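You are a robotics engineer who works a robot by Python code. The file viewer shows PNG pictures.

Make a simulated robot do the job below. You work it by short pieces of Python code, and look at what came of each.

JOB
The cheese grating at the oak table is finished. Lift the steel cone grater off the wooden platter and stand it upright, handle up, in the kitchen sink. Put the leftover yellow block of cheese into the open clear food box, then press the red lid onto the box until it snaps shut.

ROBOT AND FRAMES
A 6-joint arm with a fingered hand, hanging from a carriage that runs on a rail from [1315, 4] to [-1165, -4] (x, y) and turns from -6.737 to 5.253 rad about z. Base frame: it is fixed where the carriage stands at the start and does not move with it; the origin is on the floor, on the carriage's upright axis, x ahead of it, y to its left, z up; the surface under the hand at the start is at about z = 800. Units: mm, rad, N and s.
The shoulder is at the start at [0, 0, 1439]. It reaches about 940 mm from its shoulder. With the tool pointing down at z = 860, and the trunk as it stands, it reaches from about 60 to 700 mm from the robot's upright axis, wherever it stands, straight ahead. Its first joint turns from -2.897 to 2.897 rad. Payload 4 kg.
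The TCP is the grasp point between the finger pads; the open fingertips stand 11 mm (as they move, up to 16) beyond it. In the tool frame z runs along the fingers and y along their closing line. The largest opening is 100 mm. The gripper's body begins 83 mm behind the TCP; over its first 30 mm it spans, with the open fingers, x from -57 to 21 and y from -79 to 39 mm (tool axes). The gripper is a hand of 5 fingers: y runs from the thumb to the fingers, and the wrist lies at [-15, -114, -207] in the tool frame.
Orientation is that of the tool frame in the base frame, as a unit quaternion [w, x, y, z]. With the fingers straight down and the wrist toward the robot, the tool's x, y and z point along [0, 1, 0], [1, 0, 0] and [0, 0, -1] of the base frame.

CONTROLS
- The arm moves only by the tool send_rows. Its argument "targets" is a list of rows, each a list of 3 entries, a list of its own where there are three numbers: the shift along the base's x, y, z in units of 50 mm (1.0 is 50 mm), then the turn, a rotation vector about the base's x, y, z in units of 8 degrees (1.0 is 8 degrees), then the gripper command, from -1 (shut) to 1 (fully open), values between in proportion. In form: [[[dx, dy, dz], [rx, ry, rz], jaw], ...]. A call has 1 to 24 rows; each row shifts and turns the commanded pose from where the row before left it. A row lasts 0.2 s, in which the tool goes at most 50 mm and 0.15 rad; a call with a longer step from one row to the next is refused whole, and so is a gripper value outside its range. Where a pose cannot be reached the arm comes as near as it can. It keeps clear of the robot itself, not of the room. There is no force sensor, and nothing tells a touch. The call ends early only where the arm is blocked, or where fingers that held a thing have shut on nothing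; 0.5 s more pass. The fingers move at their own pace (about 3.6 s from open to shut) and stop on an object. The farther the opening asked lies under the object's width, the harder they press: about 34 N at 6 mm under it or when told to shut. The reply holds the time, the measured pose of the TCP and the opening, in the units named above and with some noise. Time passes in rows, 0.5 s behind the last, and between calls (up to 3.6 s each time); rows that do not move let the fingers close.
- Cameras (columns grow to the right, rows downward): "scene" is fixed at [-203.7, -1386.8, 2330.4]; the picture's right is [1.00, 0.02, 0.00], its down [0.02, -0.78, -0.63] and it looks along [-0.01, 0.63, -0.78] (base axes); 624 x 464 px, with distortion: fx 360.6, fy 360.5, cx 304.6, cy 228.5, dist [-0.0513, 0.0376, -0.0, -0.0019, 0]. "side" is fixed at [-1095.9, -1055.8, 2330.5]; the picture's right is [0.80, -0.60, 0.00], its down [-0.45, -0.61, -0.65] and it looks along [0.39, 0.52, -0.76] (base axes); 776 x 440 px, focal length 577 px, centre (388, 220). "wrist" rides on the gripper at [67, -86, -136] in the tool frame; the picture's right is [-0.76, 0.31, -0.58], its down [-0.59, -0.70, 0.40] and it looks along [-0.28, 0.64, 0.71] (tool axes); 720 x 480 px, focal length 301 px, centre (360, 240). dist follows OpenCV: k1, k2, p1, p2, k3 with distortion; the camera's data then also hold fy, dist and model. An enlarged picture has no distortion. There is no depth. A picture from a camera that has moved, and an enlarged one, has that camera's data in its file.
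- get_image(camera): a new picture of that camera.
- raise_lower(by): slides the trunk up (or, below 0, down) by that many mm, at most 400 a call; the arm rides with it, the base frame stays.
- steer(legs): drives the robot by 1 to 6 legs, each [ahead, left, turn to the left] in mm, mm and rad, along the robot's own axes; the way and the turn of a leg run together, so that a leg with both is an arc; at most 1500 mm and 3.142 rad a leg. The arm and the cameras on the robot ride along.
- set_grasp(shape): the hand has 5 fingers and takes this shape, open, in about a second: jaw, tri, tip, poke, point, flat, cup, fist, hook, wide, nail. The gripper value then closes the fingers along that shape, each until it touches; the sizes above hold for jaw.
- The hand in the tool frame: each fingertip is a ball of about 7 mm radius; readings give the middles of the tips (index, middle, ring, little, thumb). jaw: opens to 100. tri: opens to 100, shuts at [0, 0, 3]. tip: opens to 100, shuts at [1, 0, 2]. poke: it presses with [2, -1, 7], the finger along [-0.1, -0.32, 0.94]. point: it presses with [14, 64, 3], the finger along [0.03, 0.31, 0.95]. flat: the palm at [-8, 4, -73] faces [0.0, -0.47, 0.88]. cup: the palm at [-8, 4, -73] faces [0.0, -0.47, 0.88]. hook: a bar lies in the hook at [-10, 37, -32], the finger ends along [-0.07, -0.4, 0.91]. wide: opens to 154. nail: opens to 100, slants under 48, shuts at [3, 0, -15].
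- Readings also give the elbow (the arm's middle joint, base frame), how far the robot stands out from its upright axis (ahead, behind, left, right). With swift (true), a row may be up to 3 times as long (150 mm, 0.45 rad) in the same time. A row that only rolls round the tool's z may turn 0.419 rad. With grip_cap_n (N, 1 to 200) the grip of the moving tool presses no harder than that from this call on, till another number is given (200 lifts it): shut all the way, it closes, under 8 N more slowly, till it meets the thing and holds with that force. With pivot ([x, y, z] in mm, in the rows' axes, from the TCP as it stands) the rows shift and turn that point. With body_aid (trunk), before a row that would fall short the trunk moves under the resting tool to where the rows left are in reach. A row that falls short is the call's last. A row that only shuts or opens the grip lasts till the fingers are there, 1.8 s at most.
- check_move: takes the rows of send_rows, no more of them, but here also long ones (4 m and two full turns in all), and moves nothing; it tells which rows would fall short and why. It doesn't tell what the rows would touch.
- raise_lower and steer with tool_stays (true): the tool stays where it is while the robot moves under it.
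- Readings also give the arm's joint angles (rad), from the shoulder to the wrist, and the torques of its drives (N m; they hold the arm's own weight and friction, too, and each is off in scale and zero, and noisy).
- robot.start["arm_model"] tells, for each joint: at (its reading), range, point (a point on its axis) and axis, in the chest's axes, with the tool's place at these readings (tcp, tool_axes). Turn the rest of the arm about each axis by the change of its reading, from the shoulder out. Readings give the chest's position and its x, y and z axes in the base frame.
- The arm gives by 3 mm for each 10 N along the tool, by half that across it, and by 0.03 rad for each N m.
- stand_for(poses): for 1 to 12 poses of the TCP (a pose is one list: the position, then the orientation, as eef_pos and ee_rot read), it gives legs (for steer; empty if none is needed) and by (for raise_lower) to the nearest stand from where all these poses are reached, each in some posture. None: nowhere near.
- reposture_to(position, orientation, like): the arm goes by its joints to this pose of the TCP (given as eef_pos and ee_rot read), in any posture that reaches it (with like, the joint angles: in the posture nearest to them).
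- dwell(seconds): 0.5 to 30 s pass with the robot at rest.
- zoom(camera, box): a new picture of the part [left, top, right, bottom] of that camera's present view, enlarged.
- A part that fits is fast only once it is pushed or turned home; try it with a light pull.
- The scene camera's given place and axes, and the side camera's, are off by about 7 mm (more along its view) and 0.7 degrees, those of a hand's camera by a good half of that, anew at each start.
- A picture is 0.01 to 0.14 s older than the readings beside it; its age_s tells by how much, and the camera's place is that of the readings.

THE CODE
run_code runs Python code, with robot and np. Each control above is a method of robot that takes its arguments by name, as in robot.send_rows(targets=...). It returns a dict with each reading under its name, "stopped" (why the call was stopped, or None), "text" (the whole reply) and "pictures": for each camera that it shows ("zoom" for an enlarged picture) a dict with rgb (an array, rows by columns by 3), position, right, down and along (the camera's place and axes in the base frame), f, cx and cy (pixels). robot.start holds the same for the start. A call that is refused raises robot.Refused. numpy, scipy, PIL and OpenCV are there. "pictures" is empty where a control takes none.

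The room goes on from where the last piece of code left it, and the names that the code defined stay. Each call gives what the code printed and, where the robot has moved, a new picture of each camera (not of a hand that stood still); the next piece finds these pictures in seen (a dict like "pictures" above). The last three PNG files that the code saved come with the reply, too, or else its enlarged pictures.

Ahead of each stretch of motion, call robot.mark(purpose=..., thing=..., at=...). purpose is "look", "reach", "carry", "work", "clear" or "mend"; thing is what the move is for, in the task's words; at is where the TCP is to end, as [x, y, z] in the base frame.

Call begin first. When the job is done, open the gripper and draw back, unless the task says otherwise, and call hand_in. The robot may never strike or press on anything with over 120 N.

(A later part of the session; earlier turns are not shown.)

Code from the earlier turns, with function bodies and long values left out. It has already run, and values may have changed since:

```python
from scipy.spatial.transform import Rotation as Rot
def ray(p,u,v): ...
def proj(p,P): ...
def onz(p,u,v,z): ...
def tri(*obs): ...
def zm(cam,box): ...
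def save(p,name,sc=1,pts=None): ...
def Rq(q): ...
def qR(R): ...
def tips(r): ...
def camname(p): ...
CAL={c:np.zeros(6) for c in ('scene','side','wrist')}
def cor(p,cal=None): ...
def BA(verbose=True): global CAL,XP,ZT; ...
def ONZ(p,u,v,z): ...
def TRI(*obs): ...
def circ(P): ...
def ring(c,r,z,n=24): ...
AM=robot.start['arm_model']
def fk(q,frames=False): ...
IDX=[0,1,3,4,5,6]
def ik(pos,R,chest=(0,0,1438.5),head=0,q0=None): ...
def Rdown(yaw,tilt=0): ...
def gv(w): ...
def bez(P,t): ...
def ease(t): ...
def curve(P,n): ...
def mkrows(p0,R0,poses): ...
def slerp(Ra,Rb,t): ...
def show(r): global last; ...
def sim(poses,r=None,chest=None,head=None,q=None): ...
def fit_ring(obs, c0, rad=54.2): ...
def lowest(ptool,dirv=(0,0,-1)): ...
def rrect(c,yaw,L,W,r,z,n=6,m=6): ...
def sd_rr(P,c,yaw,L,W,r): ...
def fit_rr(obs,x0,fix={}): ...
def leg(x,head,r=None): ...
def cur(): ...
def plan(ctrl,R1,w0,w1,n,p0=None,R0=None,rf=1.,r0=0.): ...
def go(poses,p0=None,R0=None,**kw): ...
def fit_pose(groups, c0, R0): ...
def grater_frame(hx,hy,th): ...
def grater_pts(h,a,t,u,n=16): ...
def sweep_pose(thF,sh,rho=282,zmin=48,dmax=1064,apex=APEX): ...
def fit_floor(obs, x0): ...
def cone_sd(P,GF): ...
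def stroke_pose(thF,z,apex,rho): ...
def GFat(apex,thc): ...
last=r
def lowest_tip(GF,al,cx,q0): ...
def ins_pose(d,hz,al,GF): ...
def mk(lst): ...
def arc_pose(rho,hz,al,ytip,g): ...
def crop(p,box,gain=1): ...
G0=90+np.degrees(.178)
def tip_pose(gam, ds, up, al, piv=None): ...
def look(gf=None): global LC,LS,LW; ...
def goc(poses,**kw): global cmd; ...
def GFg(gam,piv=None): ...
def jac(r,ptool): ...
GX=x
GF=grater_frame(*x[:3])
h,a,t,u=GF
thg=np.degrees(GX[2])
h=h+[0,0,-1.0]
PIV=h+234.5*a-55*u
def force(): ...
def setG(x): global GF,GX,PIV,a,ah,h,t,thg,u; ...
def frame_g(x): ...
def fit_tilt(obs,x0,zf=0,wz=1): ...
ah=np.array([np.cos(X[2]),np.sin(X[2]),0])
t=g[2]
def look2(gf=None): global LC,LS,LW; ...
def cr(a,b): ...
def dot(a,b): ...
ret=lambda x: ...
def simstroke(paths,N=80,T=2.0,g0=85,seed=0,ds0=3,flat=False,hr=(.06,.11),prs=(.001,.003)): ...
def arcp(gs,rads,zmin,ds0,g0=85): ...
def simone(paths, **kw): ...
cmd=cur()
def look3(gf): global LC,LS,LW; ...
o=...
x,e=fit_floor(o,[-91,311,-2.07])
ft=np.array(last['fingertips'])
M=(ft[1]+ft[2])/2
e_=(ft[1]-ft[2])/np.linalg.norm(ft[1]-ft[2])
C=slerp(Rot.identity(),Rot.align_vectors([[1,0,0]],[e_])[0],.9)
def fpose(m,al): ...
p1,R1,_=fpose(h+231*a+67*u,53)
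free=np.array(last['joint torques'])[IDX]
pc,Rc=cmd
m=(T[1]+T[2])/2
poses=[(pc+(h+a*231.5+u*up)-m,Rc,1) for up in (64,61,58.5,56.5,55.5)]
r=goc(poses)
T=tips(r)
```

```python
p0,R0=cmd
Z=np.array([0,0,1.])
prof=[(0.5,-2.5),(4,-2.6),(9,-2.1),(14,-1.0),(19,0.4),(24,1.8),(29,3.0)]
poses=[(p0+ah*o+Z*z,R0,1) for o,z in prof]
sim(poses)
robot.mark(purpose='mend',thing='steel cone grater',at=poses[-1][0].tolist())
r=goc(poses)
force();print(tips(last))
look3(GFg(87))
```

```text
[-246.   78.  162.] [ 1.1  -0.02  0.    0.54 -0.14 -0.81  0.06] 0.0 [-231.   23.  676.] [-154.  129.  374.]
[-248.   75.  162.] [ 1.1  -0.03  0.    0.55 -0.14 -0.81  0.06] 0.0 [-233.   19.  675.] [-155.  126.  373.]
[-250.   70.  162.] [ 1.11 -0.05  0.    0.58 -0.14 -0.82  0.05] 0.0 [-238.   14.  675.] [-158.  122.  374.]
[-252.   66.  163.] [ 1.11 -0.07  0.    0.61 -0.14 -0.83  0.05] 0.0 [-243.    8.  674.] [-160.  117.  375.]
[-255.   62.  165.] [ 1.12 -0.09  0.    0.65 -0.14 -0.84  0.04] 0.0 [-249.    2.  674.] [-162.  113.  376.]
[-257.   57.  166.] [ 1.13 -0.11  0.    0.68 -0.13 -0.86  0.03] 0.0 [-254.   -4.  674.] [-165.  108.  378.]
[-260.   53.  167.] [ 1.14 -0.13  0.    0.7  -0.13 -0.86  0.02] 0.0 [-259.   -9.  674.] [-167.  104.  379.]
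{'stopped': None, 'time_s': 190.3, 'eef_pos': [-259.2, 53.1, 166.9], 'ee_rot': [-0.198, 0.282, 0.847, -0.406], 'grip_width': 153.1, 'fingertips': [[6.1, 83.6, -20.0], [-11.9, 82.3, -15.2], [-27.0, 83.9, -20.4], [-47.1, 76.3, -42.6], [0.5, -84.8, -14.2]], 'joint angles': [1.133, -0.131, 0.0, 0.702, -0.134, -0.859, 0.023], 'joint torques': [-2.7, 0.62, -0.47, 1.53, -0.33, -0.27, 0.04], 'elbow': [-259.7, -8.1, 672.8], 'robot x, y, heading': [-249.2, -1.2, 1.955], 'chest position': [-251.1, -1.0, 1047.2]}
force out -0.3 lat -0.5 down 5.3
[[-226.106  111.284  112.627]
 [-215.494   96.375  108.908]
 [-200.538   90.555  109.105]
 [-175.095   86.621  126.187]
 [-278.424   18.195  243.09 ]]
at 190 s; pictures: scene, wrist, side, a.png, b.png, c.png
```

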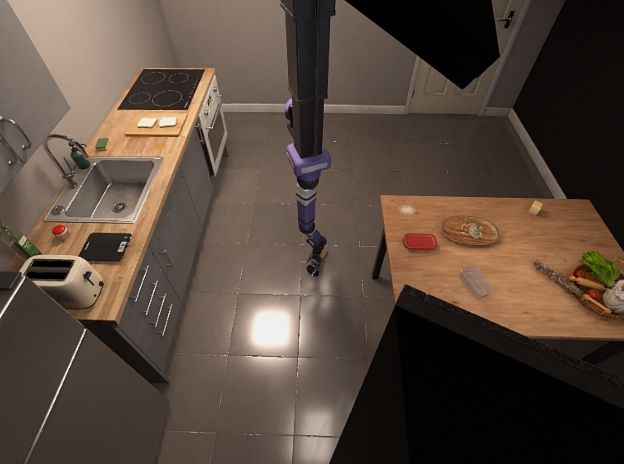

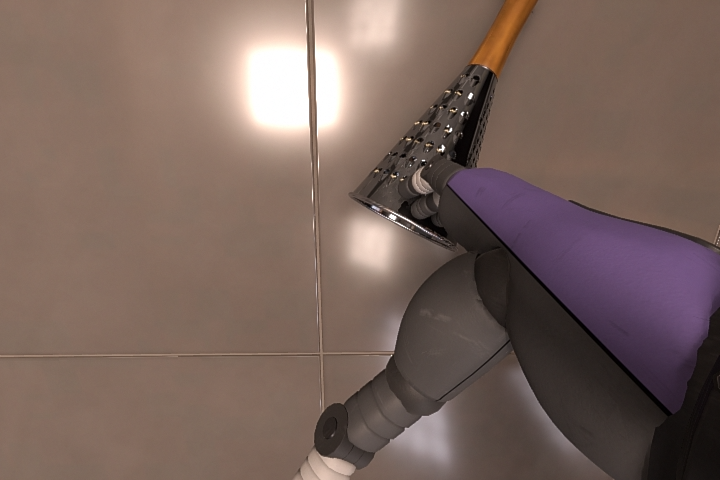

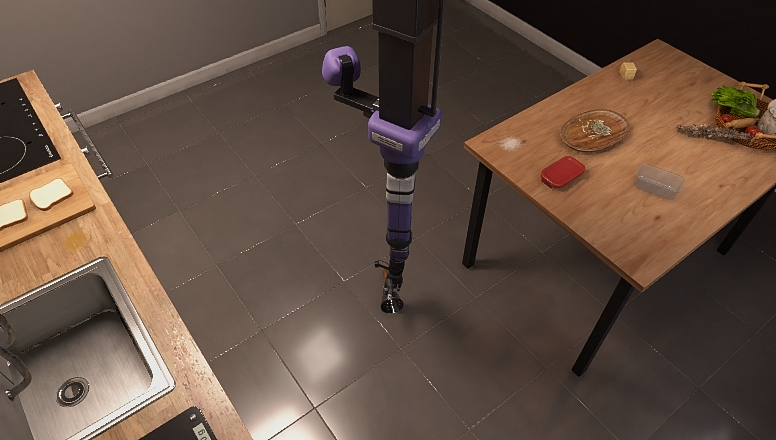

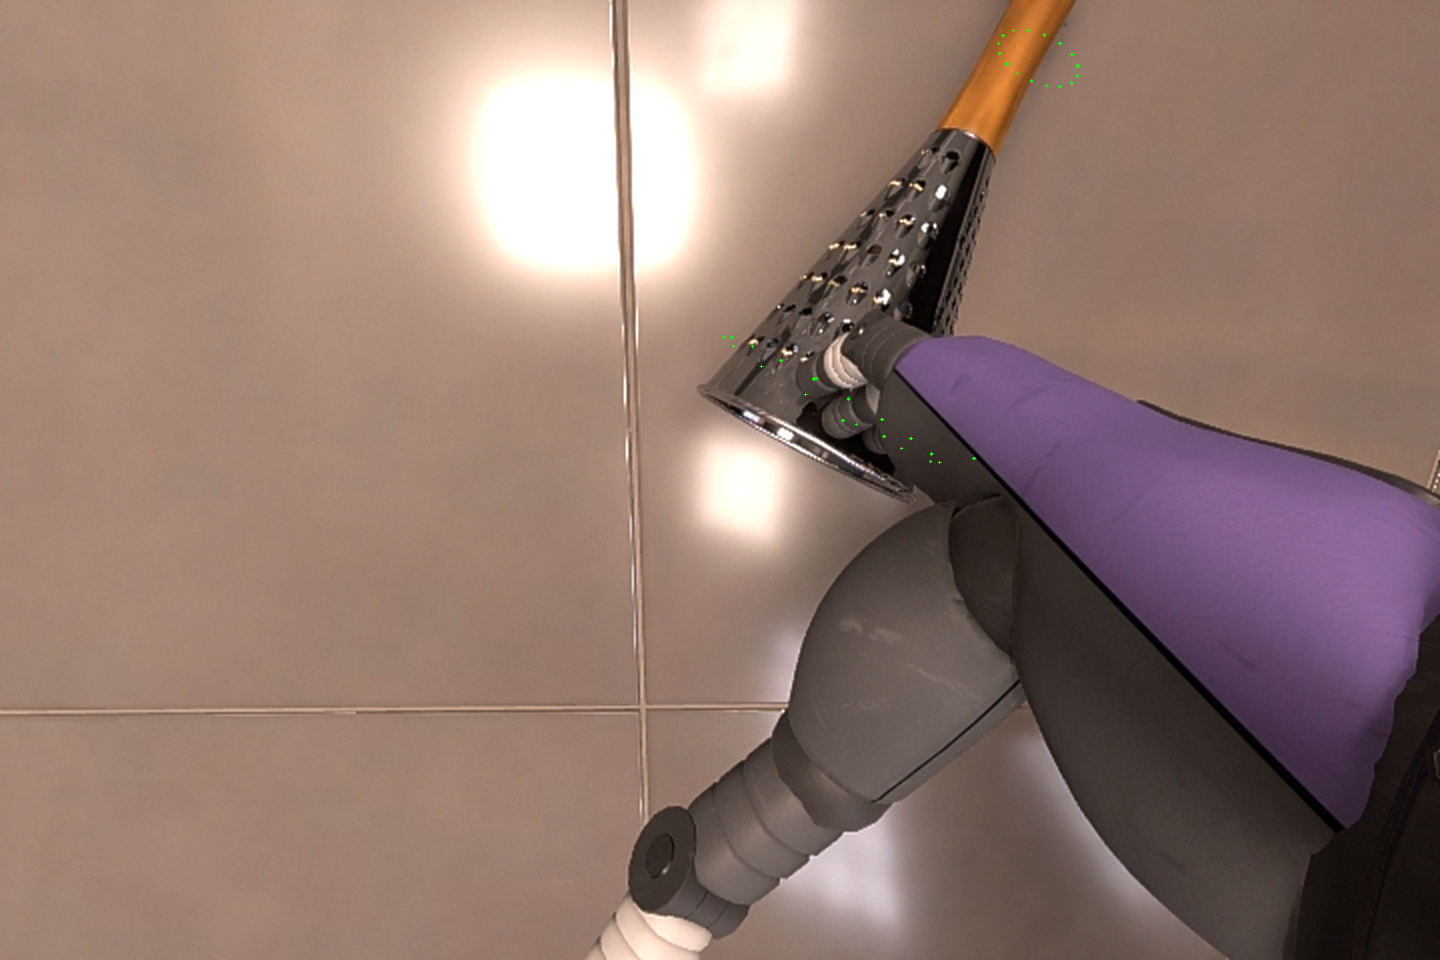

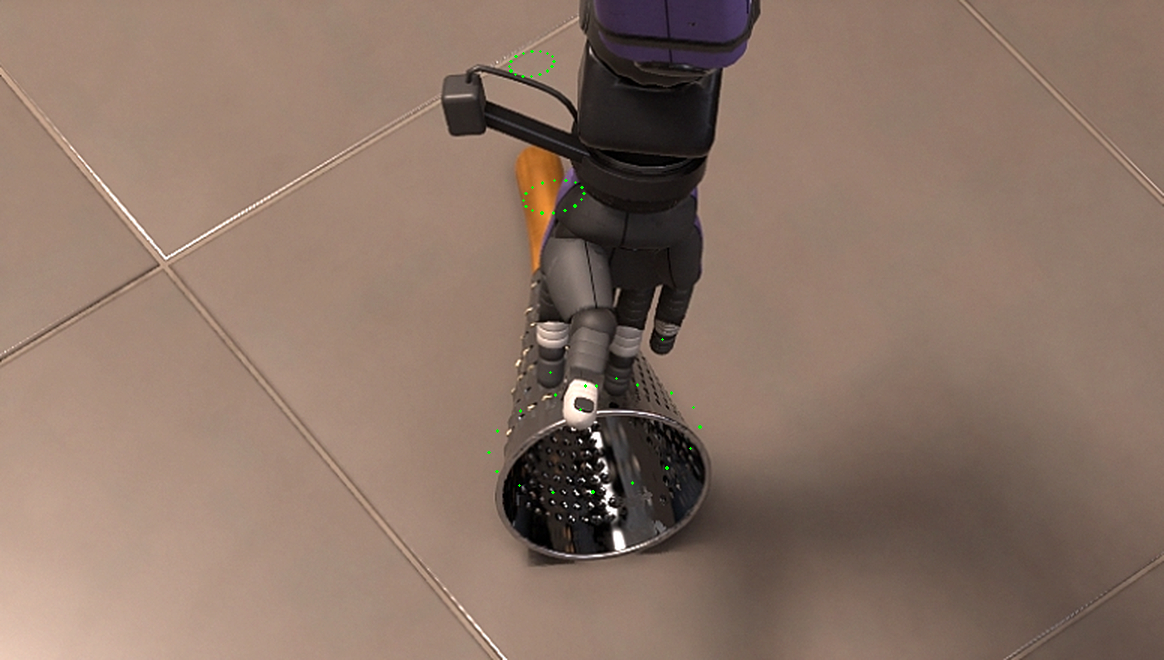

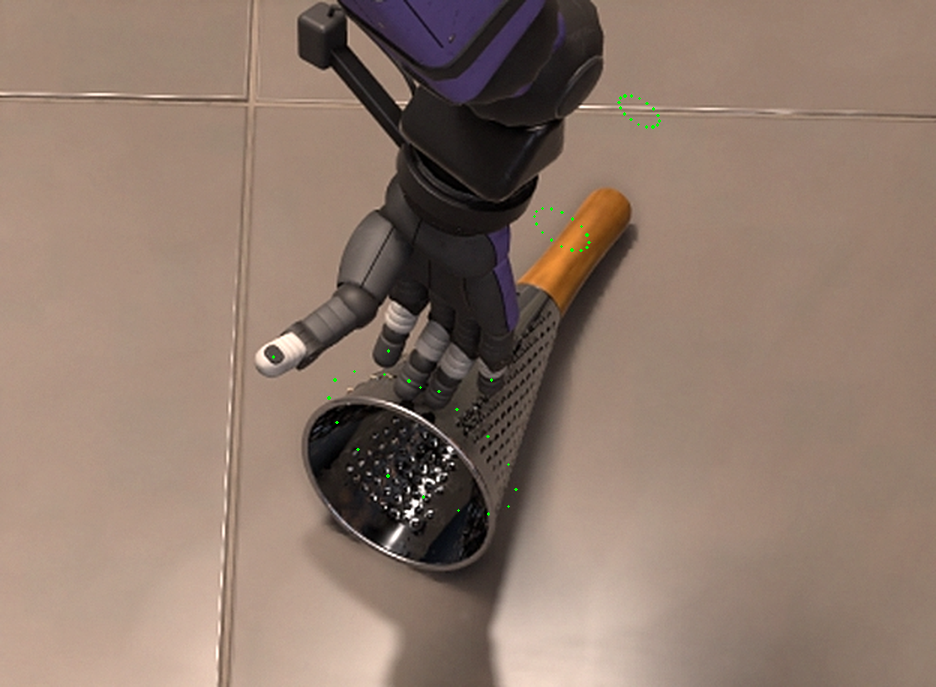

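```python
ZW=zm('wrist',[340,160,490,260])
save(cor(crop(ZW,(0,0,ZW['rgb'].shape[1],ZW['rgb'].shape[0]),1.8)),'a.png',2,tips(last))
print(ZW['rgb'].shape)
print(CAL)
save(crop(LS,(0,0,776,440),1.8),'b.png',2)
save(crop(LC,(0,0,624,458),1.8),'c.png',2)
```

```text
(480, 720, 3)
{'scene': array([ 0.004, -0.017, -0.007, -3.099, -0.543,  1.675]), 'side': array([-0.006,  0.006, -0.002, -6.927, -4.135, -1.506]), 'wrist': array([-0.004,  0.002, -0.001, -1.192, -3.368,  4.379])}
at 190 s; pictures: a.png, b.png, c.png
```

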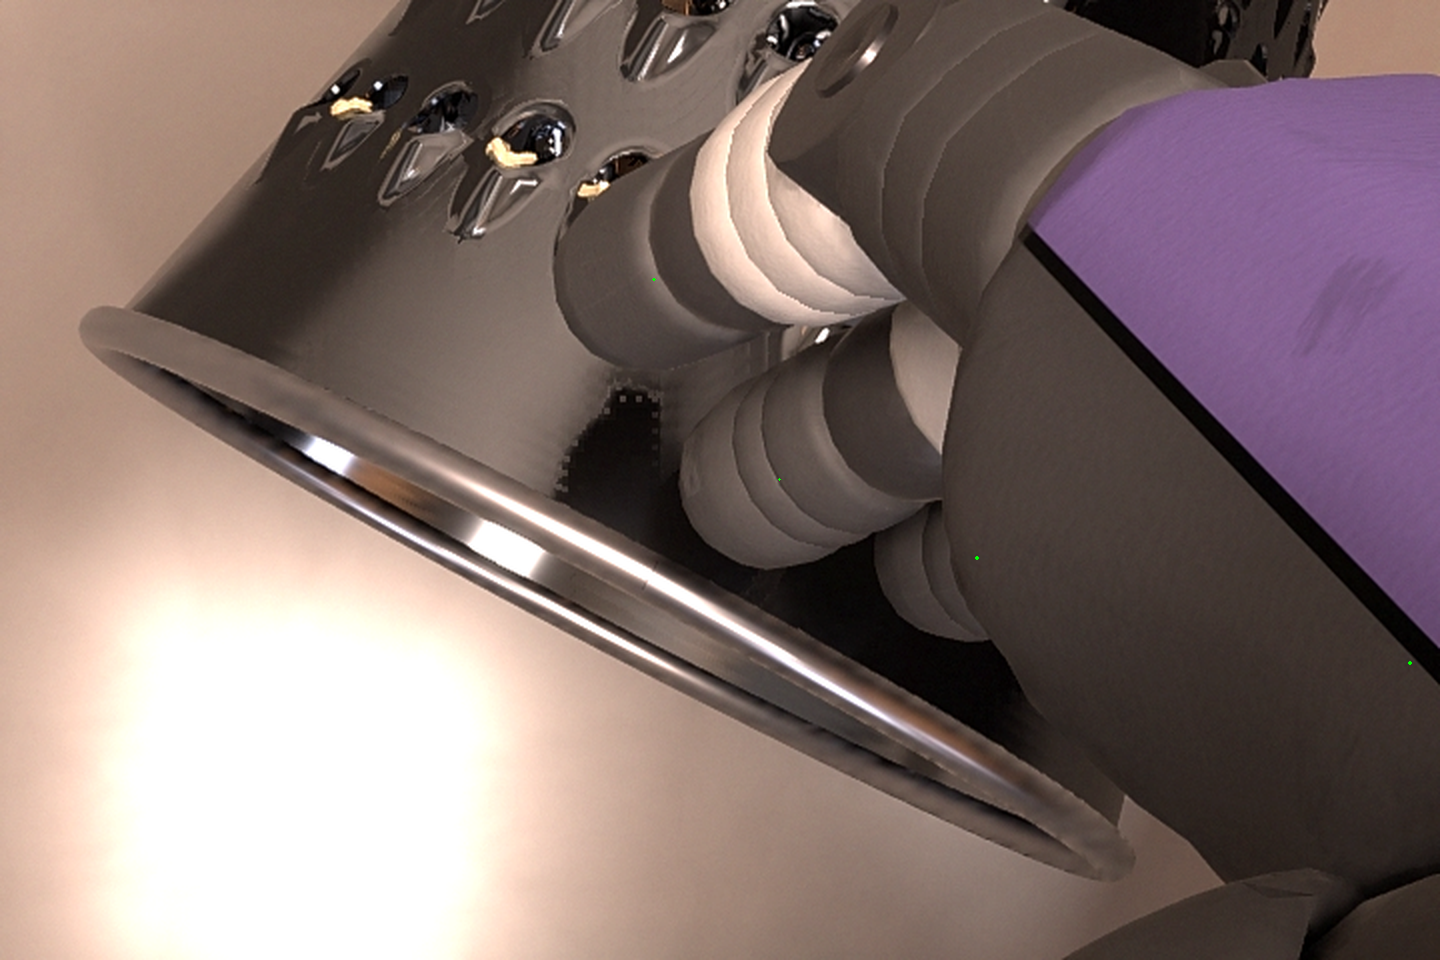

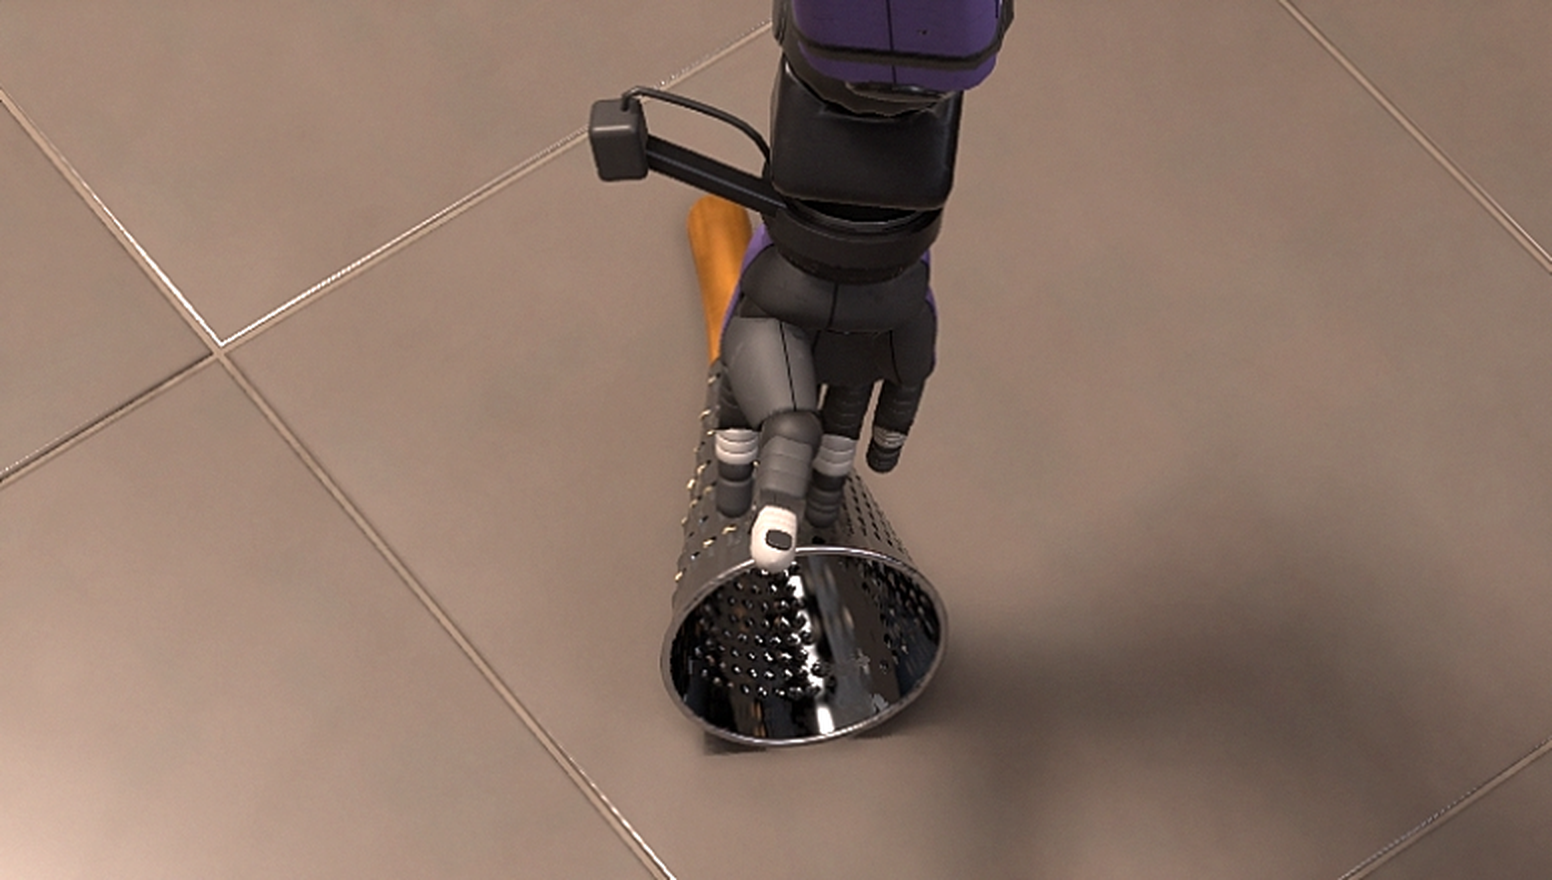

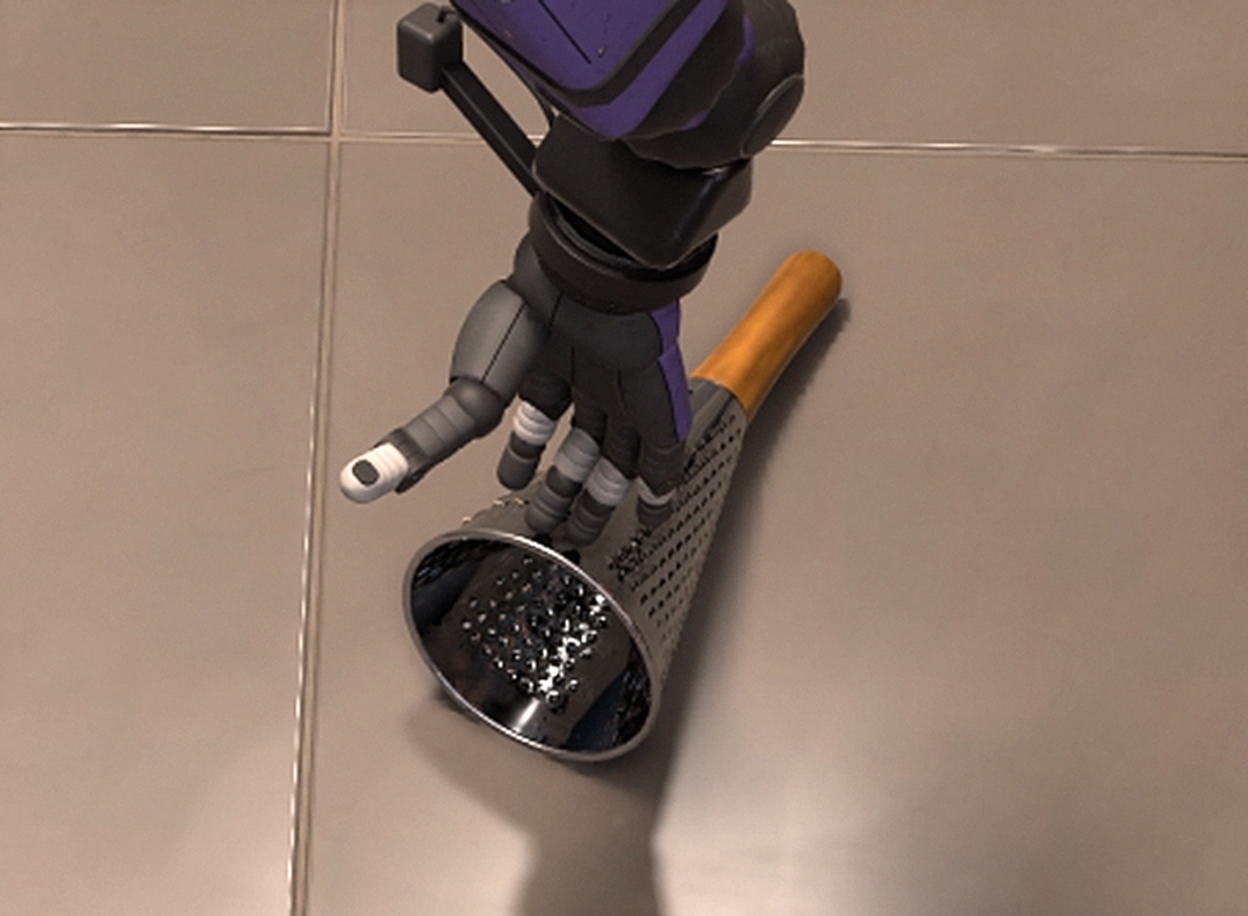

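```python
def P2(u_,v_,sc=2): return ((u_+.5)/sc-.5,(v_+.5)/sc-.5)
obs=[(ZW,'rim',*P2(*p)) for p in [(100,328),(300,400),(500,502),(650,580),(850,695),(1020,785),(1115,858),(300,478),(500,587),(750,715),(950,808)]]
obs+=[(LW,'collar',*P2(967,142))]
obs+=[(LS,'rim',*P2(*p)) for p in [(665,665),(780,743),(944,630),(840,550),(700,590),(900,705)]]+[(LS,'end',*P2(718,215))]
obs+=[(LC,'rim',*P2(*p)) for p in [(407,595),(480,533),(655,690),(590,757),(470,710),(600,590)]]+[(LC,'end',*P2(815,273)),(LC,'collar',*P2(720,402))]
x,e_=fit_floor(obs,GX[:3]);print(x,e_,np.degrees(x[2]),GX)
def rel(P,gf=None):
    h_,a_,t_,u_=gf or GF;d=np.atleast_2d(P)-h_;return np.c_[234.5-d@a_,d@t_,d@u_].round(1)
gf=list(grater_frame(*x[:3]));gf[0]=gf[0]+[0,0,x[3]]
print(rel(tips(last)[:3],gf))
xw,e_=fit_floor(obs[:12],GX[:3]);print(xw,e_,np.degrees(xw[2]))
gfw=list(grater_frame(*xw[:3]));gfw[0]=gfw[0]+[0,0,xw[3]]
print(rel(tips(last)[:3],gfw))
print(AM)
```

```text
[-110.249  278.523   -2.065    1.5  ] 3.2 -118.32913272636368 [-92.049 311.259  -2.068  -0.428]
[[ 17.8 -22.6  62.7]
 [ 10.5  -6.2  57.7]
 [ 12.4   9.7  58.2]]
[-111.309  279.574   -2.065    5.706] 1.9 -118.28902849169624
[[ 18.1 -21.3  58.5]
 [ 10.8  -4.9  53.4]
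 [ 12.7  11.   54. ]]
{'at': [0.22393, 0.36216, 0.0, 2.23315, 0.33999, -1.98287, -0.49323], 'range': [[-2.86234, 2.86234], [-1.15192, 2.16421], [0.0, 0.0], [0.03491, 2.56563], [-1.46608, 1.46608], [-2.00713, 2.00713], [-3.00197, 3.00197]], 'point': [[0.0, 0.0, 102.8], [0.0, 0.0, 0.0], [38.5, -8.8, -104.1], [162.4, -37.0, -333.8], [320.1, -72.9, -139.9], [351.7, -106.8, -77.0], [393.8, -106.8, -132.9]], 'axis': [[0.0, 0.0, -1.0], [-0.222, -0.975, 0.0], [0.0, 0.0, 0.0], [-0.222, -0.975, 0.0], [0.8331, -0.1897, -0.5196], [-0.3782, -0.8808, -0.2849], [0.6017, 0.0, -0.7987]], 'slides': [False, False, False, False, False, False, False], 'tcp': [465.9, -91.8, -283.9], 'tool_axes': [[0.0, 1.0, 0.0], [1.0, 0.0, -0.0001], [-0.0001, 0.0, -1.0]]}
at 190 s; pictures: none, as the robot has not moved
```

```python
setG(x);GF=tuple(gf);h=GF[0];PIV=h+234.5*a-55*u;print(PIV)
def stroke(piv,al2=48):
    out=[]
    for g,rad,al in [(100.2,116.5,53),(86,116,53),(75,116,52),(40,116,al2)]:
        out.append(fpose(piv+rad*(ah*np.cos(np.radians(g))+Z*np.sin(np.radians(g))),al))
    m=piv+116*(ah*np.cos(np.radians(40))+Z*np.sin(np.radians(40)))
    for o,z,al in [(45,6,al2+8),(90,28,al2+17),(110,55,al2+22)]: out.append(fpose(m+ah*o+Z*z,al))
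    return out
for back in (0,40):
  for cx in (-251,-235):
    print('back',back,'cx',cx)
    sim(stroke(PIV-ah*back,50),chest=np.array([cx,-1,1047.2]))
```

```text
[-224.39    66.797   -0.11 ]
back 0 cx -251
[-266.   44.  174.] [ 1.15 -0.19  0.    0.8  -0.13 -0.9   0.02] 0.0 [-274.  -25.  676.] [-173.   96.  386.]
[-279.   19.  175.] [ 1.2  -0.26  0.    0.85 -0.11 -0.9  -0.06] 0.0 [-293.  -40.  679.] [-187.   70.  387.]
[-290.   -1.  170.] [ 1.29 -0.3   0.    0.85 -0.07 -0.85 -0.17] 0.0 [-308.  -46.  681.] [-200.   47.  384.]
[-319.  -55.  130.] [ 2.03 -0.13  0.    0.35  0.14 -0.44 -1.01] 0.0 [-264.   -0.  674.] [-232.  -13.  347.]
[-336.  -87.  145.] [ 1.92 -0.14  0.    0.34  0.25 -0.51 -0.93] 0.0 [-265.   -2.  674.] [-236.  -20.  348.]
[-353. -117.  175.] [ 1.67 -0.25  0.    0.56  0.33 -0.76 -0.75] 0.0 [-305.  -17.  678.] [-237.  -23.  359.]
[-359. -129.  205.] [ 1.46 -0.36  0.    0.79  0.32 -1.   -0.58] 0.0 [-336.  -47.  687.] [-236.  -21.  376.]
back 0 cx -235
[-266.   44.  174.] [ 1.07 -0.21  0.    0.81 -0.17 -0.88  0.12] 0.0 [-260.  -32.  676.] [-173.   96.  386.]
[-279.   19.  175.] [ 1.11 -0.28  0.    0.86 -0.15 -0.88  0.06] 0.0 [-278.  -49.  680.] [-187.   70.  387.]
[-290.   -1.  170.] [ 1.17 -0.32  0.    0.86 -0.12 -0.83 -0.03] 0.0 [-291.  -57.  683.] [-200.   47.  384.]
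[-319.  -55.  130.] [ 2.08 -0.16  0.    0.35  0.15 -0.41 -1.07] 0.0 [-257.    2.  675.] [-232.  -13.  347.]
[-336.  -87.  145.] [ 1.9  -0.17  0.    0.35  0.24 -0.5  -0.91] 0.0 [-260.   -2.  675.] [-236.  -20.  348.]
[-353. -117.  175.] [ 1.54 -0.29  0.    0.59  0.25 -0.79 -0.59] 0.0 [-299.  -29.  681.] [-237.  -23.  359.]
[-359. -129.  205.] [ 1.34 -0.4   0.    0.81  0.2  -1.01 -0.38] 0.0 [-324.  -64.  690.] [-236.  -21.  376.]
back 40 cx -251
[-247.   79.  174.] [ 1.09 -0.09  0.    0.7  -0.16 -0.9   0.09] 0.0 [-248.    3.  674.] [-154.  131.  386.]
[-260.   54.  175.] [ 1.13 -0.17  0.    0.79 -0.14 -0.91  0.04] 0.0 [-268.  -19.  675.] [-168.  105.  387.]
[-271.   34.  170.] [ 1.17 -0.21  0.    0.8  -0.12 -0.87 -0.02] 0.0 [-281.  -31.  677.] [-181.   82.  384.]
[-300.  -20.  130.] [ 1.45 -0.09  0.    0.33 -0.02 -0.5  -0.38] 0.0 [-248.    1.  674.] [-213.   22.  347.]
[-317.  -52.  145.] [ 1.41 -0.13  0.    0.39  0.05 -0.65 -0.36] 0.0 [-260.   -7.  674.] [-217.   15.  348.]
[-334.  -82.  175.] [ 1.33 -0.23  0.    0.6   0.11 -0.89 -0.31] 0.0 [-291.  -30.  677.] [-218.   12.  359.]
[-340.  -94.  205.] [ 1.26 -0.33  0.    0.81  0.13 -1.09 -0.26] 0.0 [-315.  -55.  684.] [-217.   14.  376.]
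back 40 cx -235
[-247.   79.  174.] [ 1.03 -0.11  0.    0.72 -0.19 -0.89  0.17] 0.0 [-237.   -4.  674.] [-154.  131.  386.]
[-260.   54.  175.] [ 1.05 -0.19  0.    0.8  -0.17 -0.89  0.14] 0.0 [-255.  -26.  676.] [-168.  105.  387.]
[-271.   34.  170.] [ 1.09 -0.23  0.    0.81 -0.16 -0.85  0.08] 0.0 [-267.  -39.  677.] [-181.   82.  384.]
[-300.  -20.  130.] [ 1.3  -0.12  0.    0.36 -0.06 -0.49 -0.22] 0.0 [-241.   -6.  674.] [-213.   22.  347.]
[-317.  -52.  145.] [ 1.27 -0.16  0.    0.41 -0.02 -0.64 -0.19] 0.0 [-252.  -15.  675.] [-217.   15.  348.]
[-334.  -82.  175.] [ 1.22 -0.26  0.    0.62  0.02 -0.89 -0.14] 0.0 [-278.  -40.  679.] [-218.   12.  359.]
[-340.  -94.  205.] [ 1.17 -0.35  0.    0.82  0.02 -1.09 -0.09] 0.0 [-300.  -66.  686.] [-217.   14.  376.]
at 190 s; pictures: none, as the robot has not moved
```

```python
p0,R0=cmd
prof=[(-4,-.6),(-17,-.6),(-33,-.6),(-46,-.6),(-50,-.3),(-50,5),(-50,15),(-45,19),(-39,18)]
poses=[(p0+ah*o+Z*z,R0,1) for o,z in prof]
robot.mark(purpose='mend',thing='steel cone grater',at=poses[-1][0].tolist())
r=goc(poses)
print(tips(last))
gf=(GF[0]-50*ah,)+tuple(GF[1:])
look3(gf)
ZW=zm('wrist',[330,150,480,250])
save(cor(crop(ZW,(0,0,720,480),1.8)),'b.png',2,tips(last))
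save(cor(crop(LC,(0,0,624,458),1.8)),'c.png',2)
```

```text
{'stopped': None, 'time_s': 192.6, 'eef_pos': [-240.4, 87.2, 184.8], 'ee_rot': [-0.199, 0.283, 0.846, -0.406], 'grip_width': 153.4, 'fingertips': [[6.1, 83.6, -20.0], [-11.0, 84.2, -16.1], [-27.0, 83.9, -20.4], [-47.1, 76.3, -42.6], [0.5, -84.8, -14.2]], 'joint angles': [1.098, -0.113, 0.0, 0.798, -0.173, -0.969, 0.098], 'joint torques': [-1.64, 0.86, -0.52, 2.63, -0.4, -0.4, -0.05], 'elbow': [-257.6, -6.2, 674.0], 'robot x, y, heading': [-249.2, -1.2, 1.955], 'chest position': [-251.2, -1.1, 1047.2]}
[[-207.197  145.248  130.447]
 [-196.208  132.366  125.834]
 [-181.697  124.438  126.906]
 [-156.245  120.437  143.958]
 [-259.634   52.403  261.037]]
at 193 s; pictures: scene, wrist, side, a.png, b.png, c.png
```

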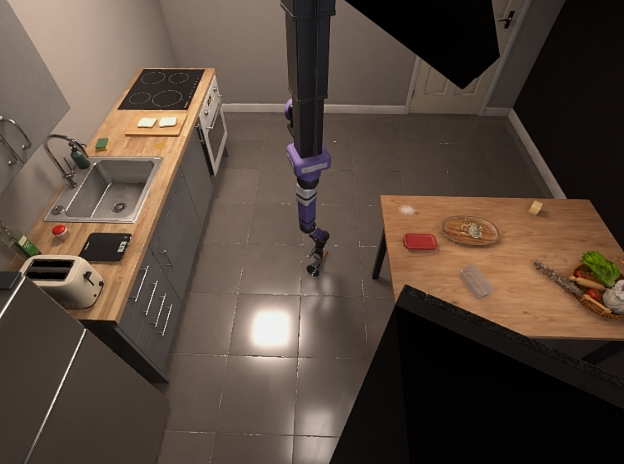

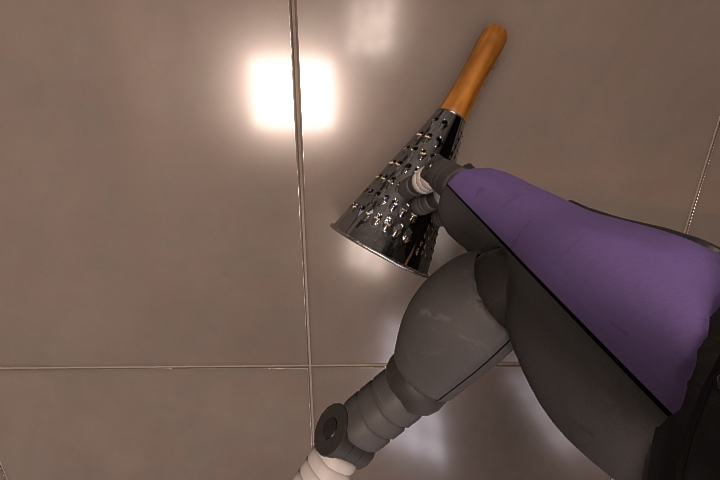

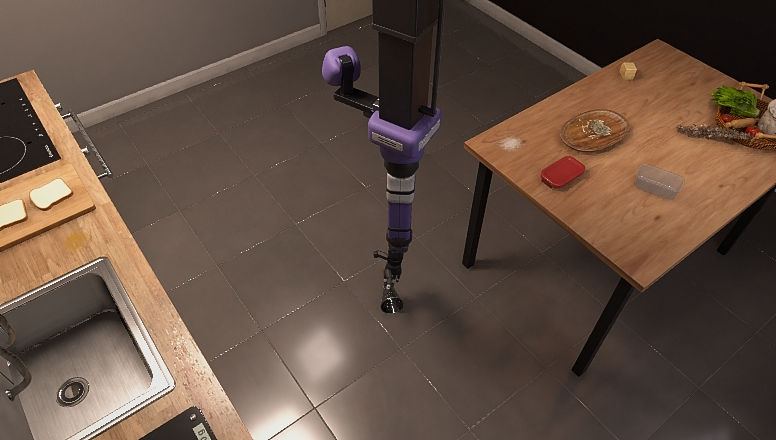

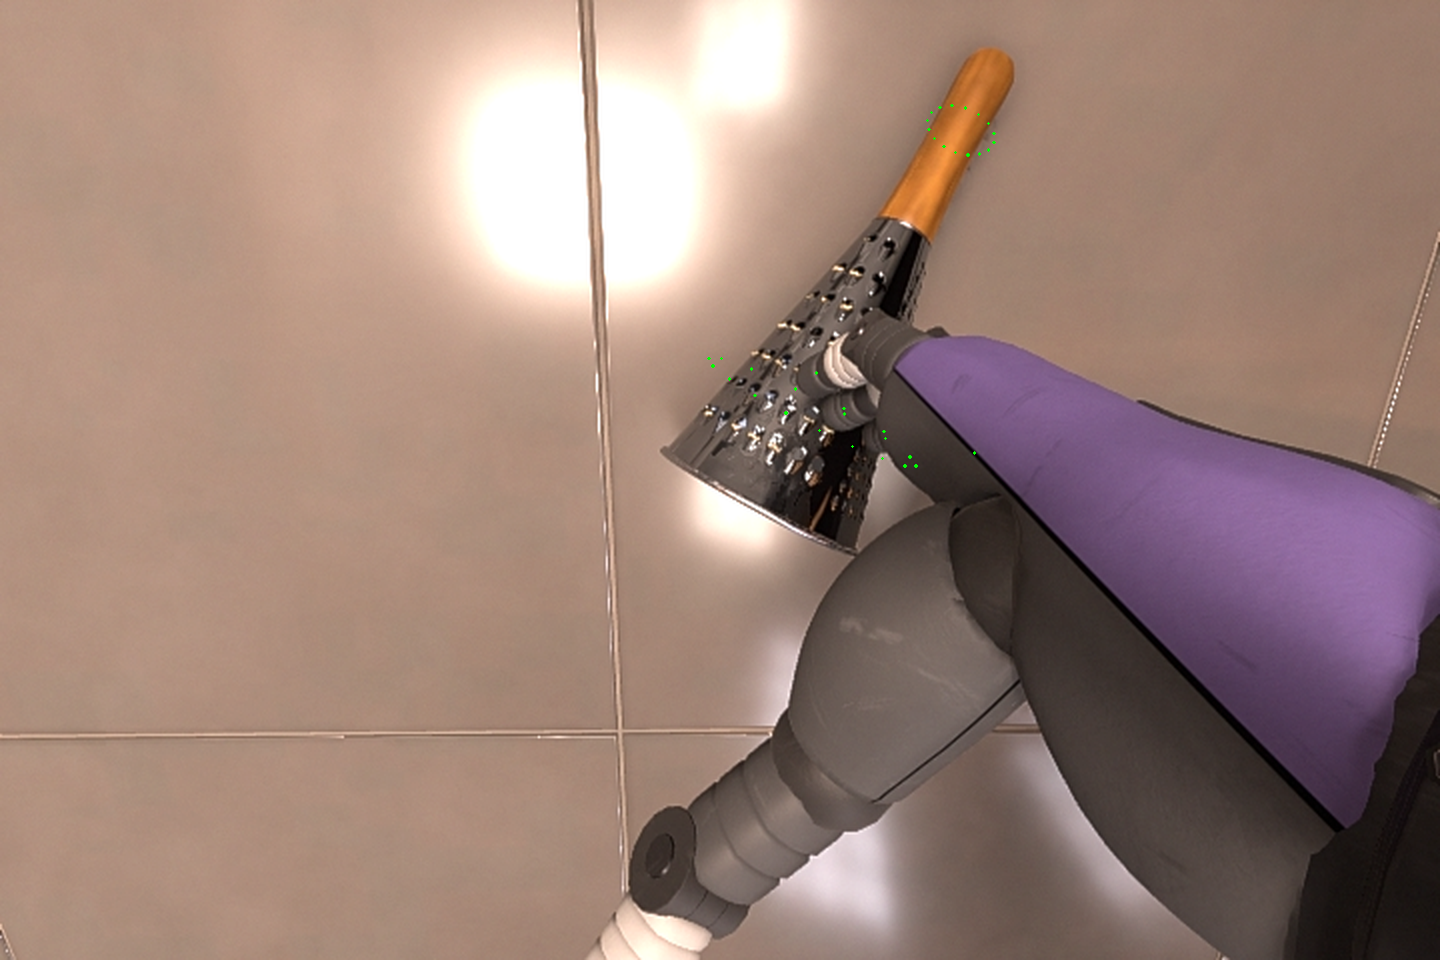

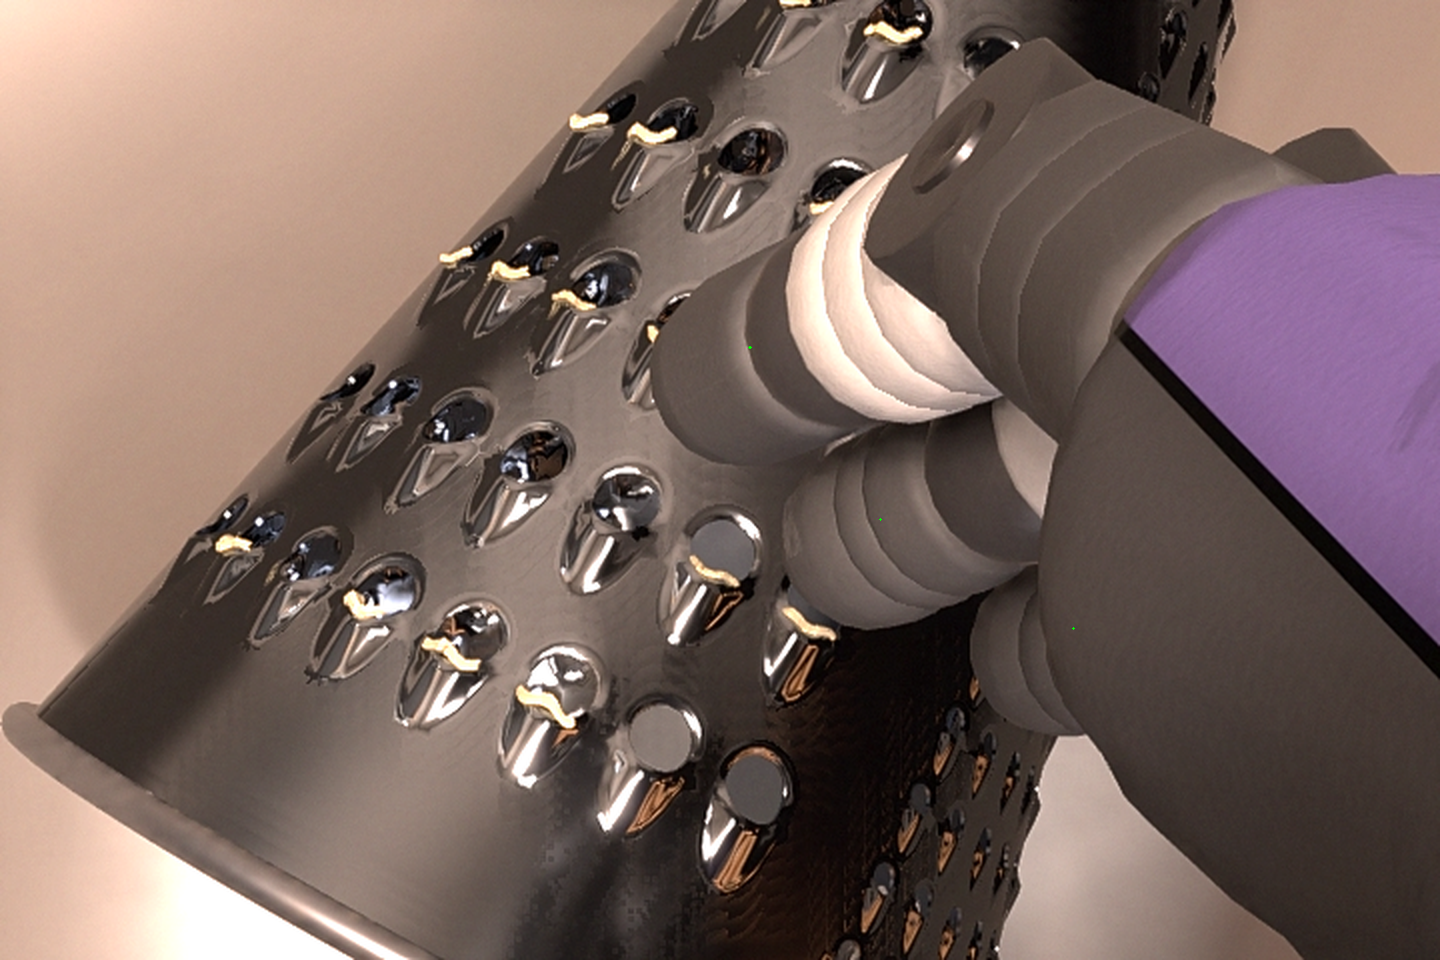

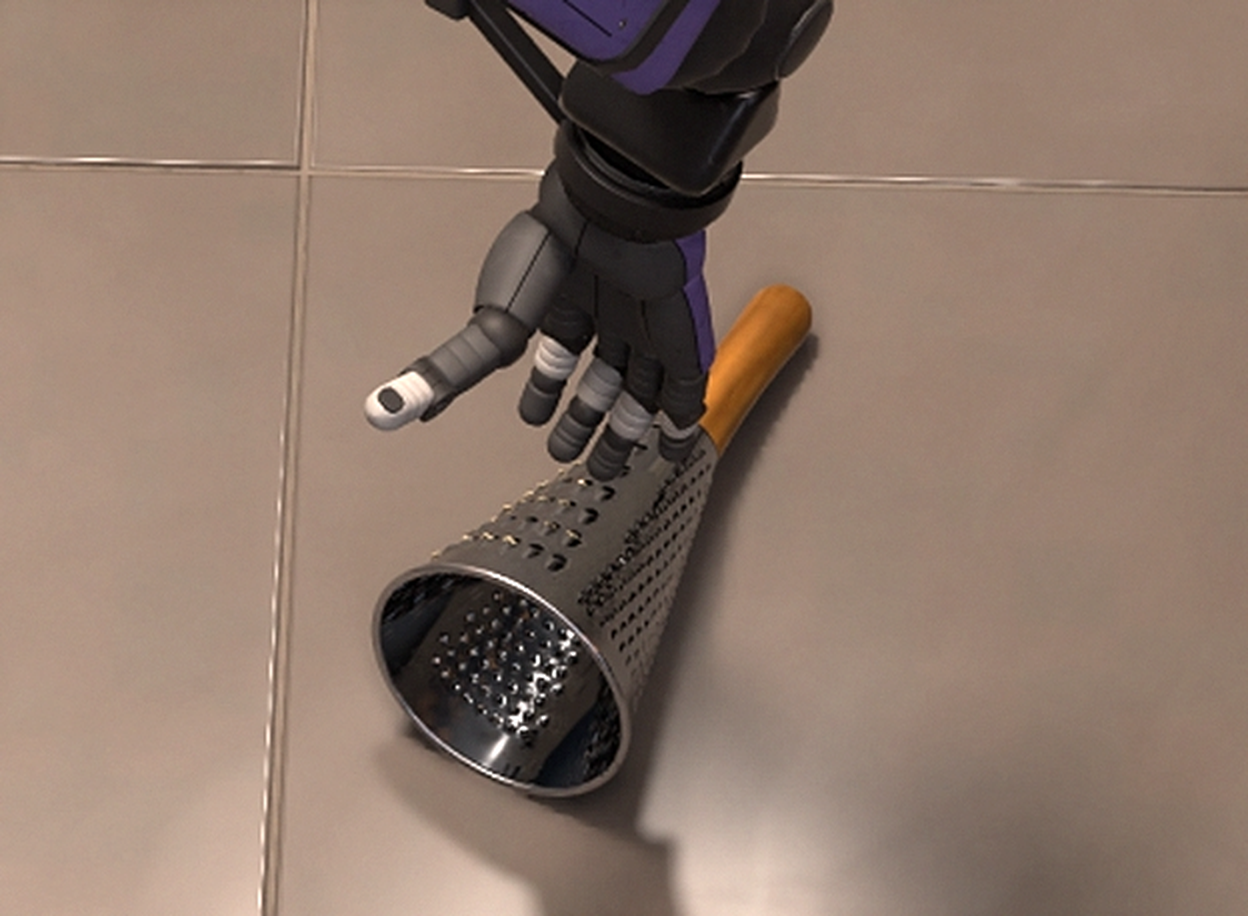

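```python
obs=[(ZW,'rim',*P2(*p)) for p in [(20,725),(150,818),(300,910),(380,950)]]
obs+=[(LW,'collar',*P2(906,231)),(LW,'end',*P2(991,68)),(LW,'rim',*P2(854,553)),(LW,'rim',*P2(790,526))]
obs+=[(LC,'rim',*P2(*p)) for p in [(376,630),(450,567),(626,725),(560,795),(440,748),(570,623)]]+[(LC,'end',*P2(784,308))]
x2,e_=fit_floor(obs,GX[:3]);print(x2,e_,np.degrees(x2[2]),GX)
def qs(poses,cx,head=1.955,q=None):
    q=np.array(last['joint angles']) if q is None else q;Q=[];E=[]
    for pp,RR,g in poses:
        q,er,el,wr=ik(pp,RR,np.array([cx,-1,1047.2]),head,q);Q.append(q);E.append(er)
    return np.array(Q),np.array(E)
for al2 in (50,53):
  for cx in (-320,-300,-280,-265,-251,-235,-225,-215,-205):
    Q,E=qs(stroke(PIV,al2),cx)
    print(al2,cx,'dq row2',(Q[3]-Q[2]).round(2),'q3min',Q[:,3].min().round(2),'row3',np.abs(Q[4]-Q[3]).max().round(2),E.max())
```

```text
[-109.449  278.924   -2.059    1.276] 1.5 -117.98489430340054 [-110.249  278.523   -2.065    1.5  ]
50 -320 dq row2 [ 0.43  0.19  0.   -0.56  0.08  0.42 -0.45] q3min 0.21 row3 0.13 3.4
50 -300 dq row2 [ 0.49  0.21  0.   -0.59  0.11  0.44 -0.52] q3min 0.21 row3 0.13 1.4
50 -280 dq row2 [ 0.57  0.19  0.   -0.56  0.14  0.43 -0.62] q3min 0.23 row3 0.12 0.0
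50 -265 dq row2 [ 0.65  0.17  0.   -0.52  0.18  0.41 -0.72] q3min 0.31 row3 0.12 0.0
50 -251 dq row2 [ 0.74  0.16  0.   -0.51  0.21  0.41 -0.84] q3min 0.34 row3 0.11 0.0
50 -235 dq row2 [ 0.91  0.16  0.   -0.51  0.27  0.41 -1.03] q3min 0.35 row3 0.18 0.0
50 -225 dq row2 [ 1.11  0.16  0.   -0.52  0.33  0.43 -1.25] q3min 0.34 row3 0.32 0.0
50 -215 dq row2 [-0.97  0.22  0.   -0.65 -0.08  0.67  0.88] q3min 0.2 row3 0.9 1.9
50 -205 dq row2 [ 0.68  0.12  0.   -0.5   0.23  0.34 -0.82] q3min 0.29 row3 0.54 6.7
53 -320 dq row2 [ 0.29  0.2   0.   -0.56  0.09  0.38 -0.31] q3min 0.2 row3 0.12 6.7
53 -300 dq row2 [ 0.32  0.21  0.   -0.59  0.11  0.39 -0.35] q3min 0.21 row3 0.11 4.4
53 -280 dq row2 [ 0.35  0.22  0.   -0.62  0.13  0.4  -0.4 ] q3min 0.03 row3 0.11 14.3
53 -265 dq row2 [ 0.38  0.23  0.   -0.63  0.15  0.4  -0.44] q3min 0.03 row3 0.1 16.1
53 -251 dq row2 [ 0.39  0.19  0.   -0.55  0.16  0.35 -0.47] q3min 0.03 row3 0.09 17.6
53 -235 dq row2 [ 0.38  0.17  0.   -0.53  0.16  0.33 -0.47] q3min 0.28 row3 0.07 0.0
53 -225 dq row2 [ 0.32  0.16  0.   -0.52  0.15  0.32 -0.41] q3min 0.3 row3 0.09 0.0
53 -215 dq row2 [ 0.14  0.17  0.   -0.54  0.09  0.33 -0.22] q3min 0.28 row3 0.1 0.0
53 -205 dq row2 [-0.39  0.23  0.   -0.64 -0.04  0.47  0.31] q3min 0.03 row3 0.22 16.5
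at 193 s; pictures: none, as the robot has not moved
```

```python
setG(x2);gf=list(grater_frame(*x2[:3]));gf[0]=gf[0]+[0,0,x2[3]];GF=tuple(gf);h=GF[0];PIV=h+234.5*a-55*u
print(rel(tips(last)[:3]))
BT=h+234.5*a+53.5*u;print(BT)
p0,R0=cmd
mid=tips(last)[1:3].mean(0)
d=BT+Z*(8.3+3)-mid;print(d)
poses=[(p0+np.r_[d[:2]*k,d[2]*kz],R0,1) for k,kz in [(.2,0),(.6,.1),(.9,.5),(1,1)]]
robot.mark(purpose='mend',thing='steel cone grater',at=poses[-1][0].tolist())
r=goc(poses)
print(tips(last));print(rel(tips(last)[:3]));force()
def lookz(gf,box=(330,150,480,250)):
    global ZW
    look3(gf)
    ZW=zm('wrist',list(box));pts=np.r_[grater_pts(*gf),tips(last)]
    save(cor(crop(ZW,(0,0,720,480),1.8)),'a.png',2,pts)
    save(cor(crop(LS,(0,0,776,440),1.8)),'b.png',2,pts)
    save(cor(crop(LC,(0,0,624,458),1.8)),'c.png',2,pts)
lookz(GF)
```

```text
[[ 52.3 -23.6  87.3]
 [ 46.9  -7.8  81.6]
 [ 46.6   8.7  82.7]]
[-213.302   83.481  106.452]
[-24.349 -44.921  -8.618]
{'stopped': None, 'time_s': 193.8, 'eef_pos': [-264.4, 41.0, 176.6], 'ee_rot': [-0.199, 0.282, 0.846, -0.406], 'grip_width': 153.4, 'fingertips': [[6.1, 83.6, -20.0], [-11.0, 84.2, -16.1], [-27.0, 83.9, -20.4], [-47.1, 76.3, -42.6], [0.5, -84.8, -14.2]], 'joint angles': [1.166, -0.202, 0.0, 0.824, -0.129, -0.916, -0.009], 'joint torques': [-2.74, -0.76, -0.03, 2.02, -0.27, -0.3, -0.05], 'elbow': [-280.4, -26.4, 676.2], 'robot x, y, heading': [-249.2, -1.2, 1.955], 'chest position': [-251.1, -1.1, 1047.2]}
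[[-231.34    99.125  122.244]
 [-220.333   86.264  117.616]
 [-205.807   78.36   118.673]
 [-180.334   74.395  135.703]
 [-283.513    6.14   252.839]]
[[  2.5 -23.3  70. ]
 [ -2.8  -7.5  64.3]
 [ -3.2   9.   65.4]]
force out 1.4 lat -0.3 down -1.4
at 194 s; pictures: scene, wrist, side, a.png, b.png, c.png
```

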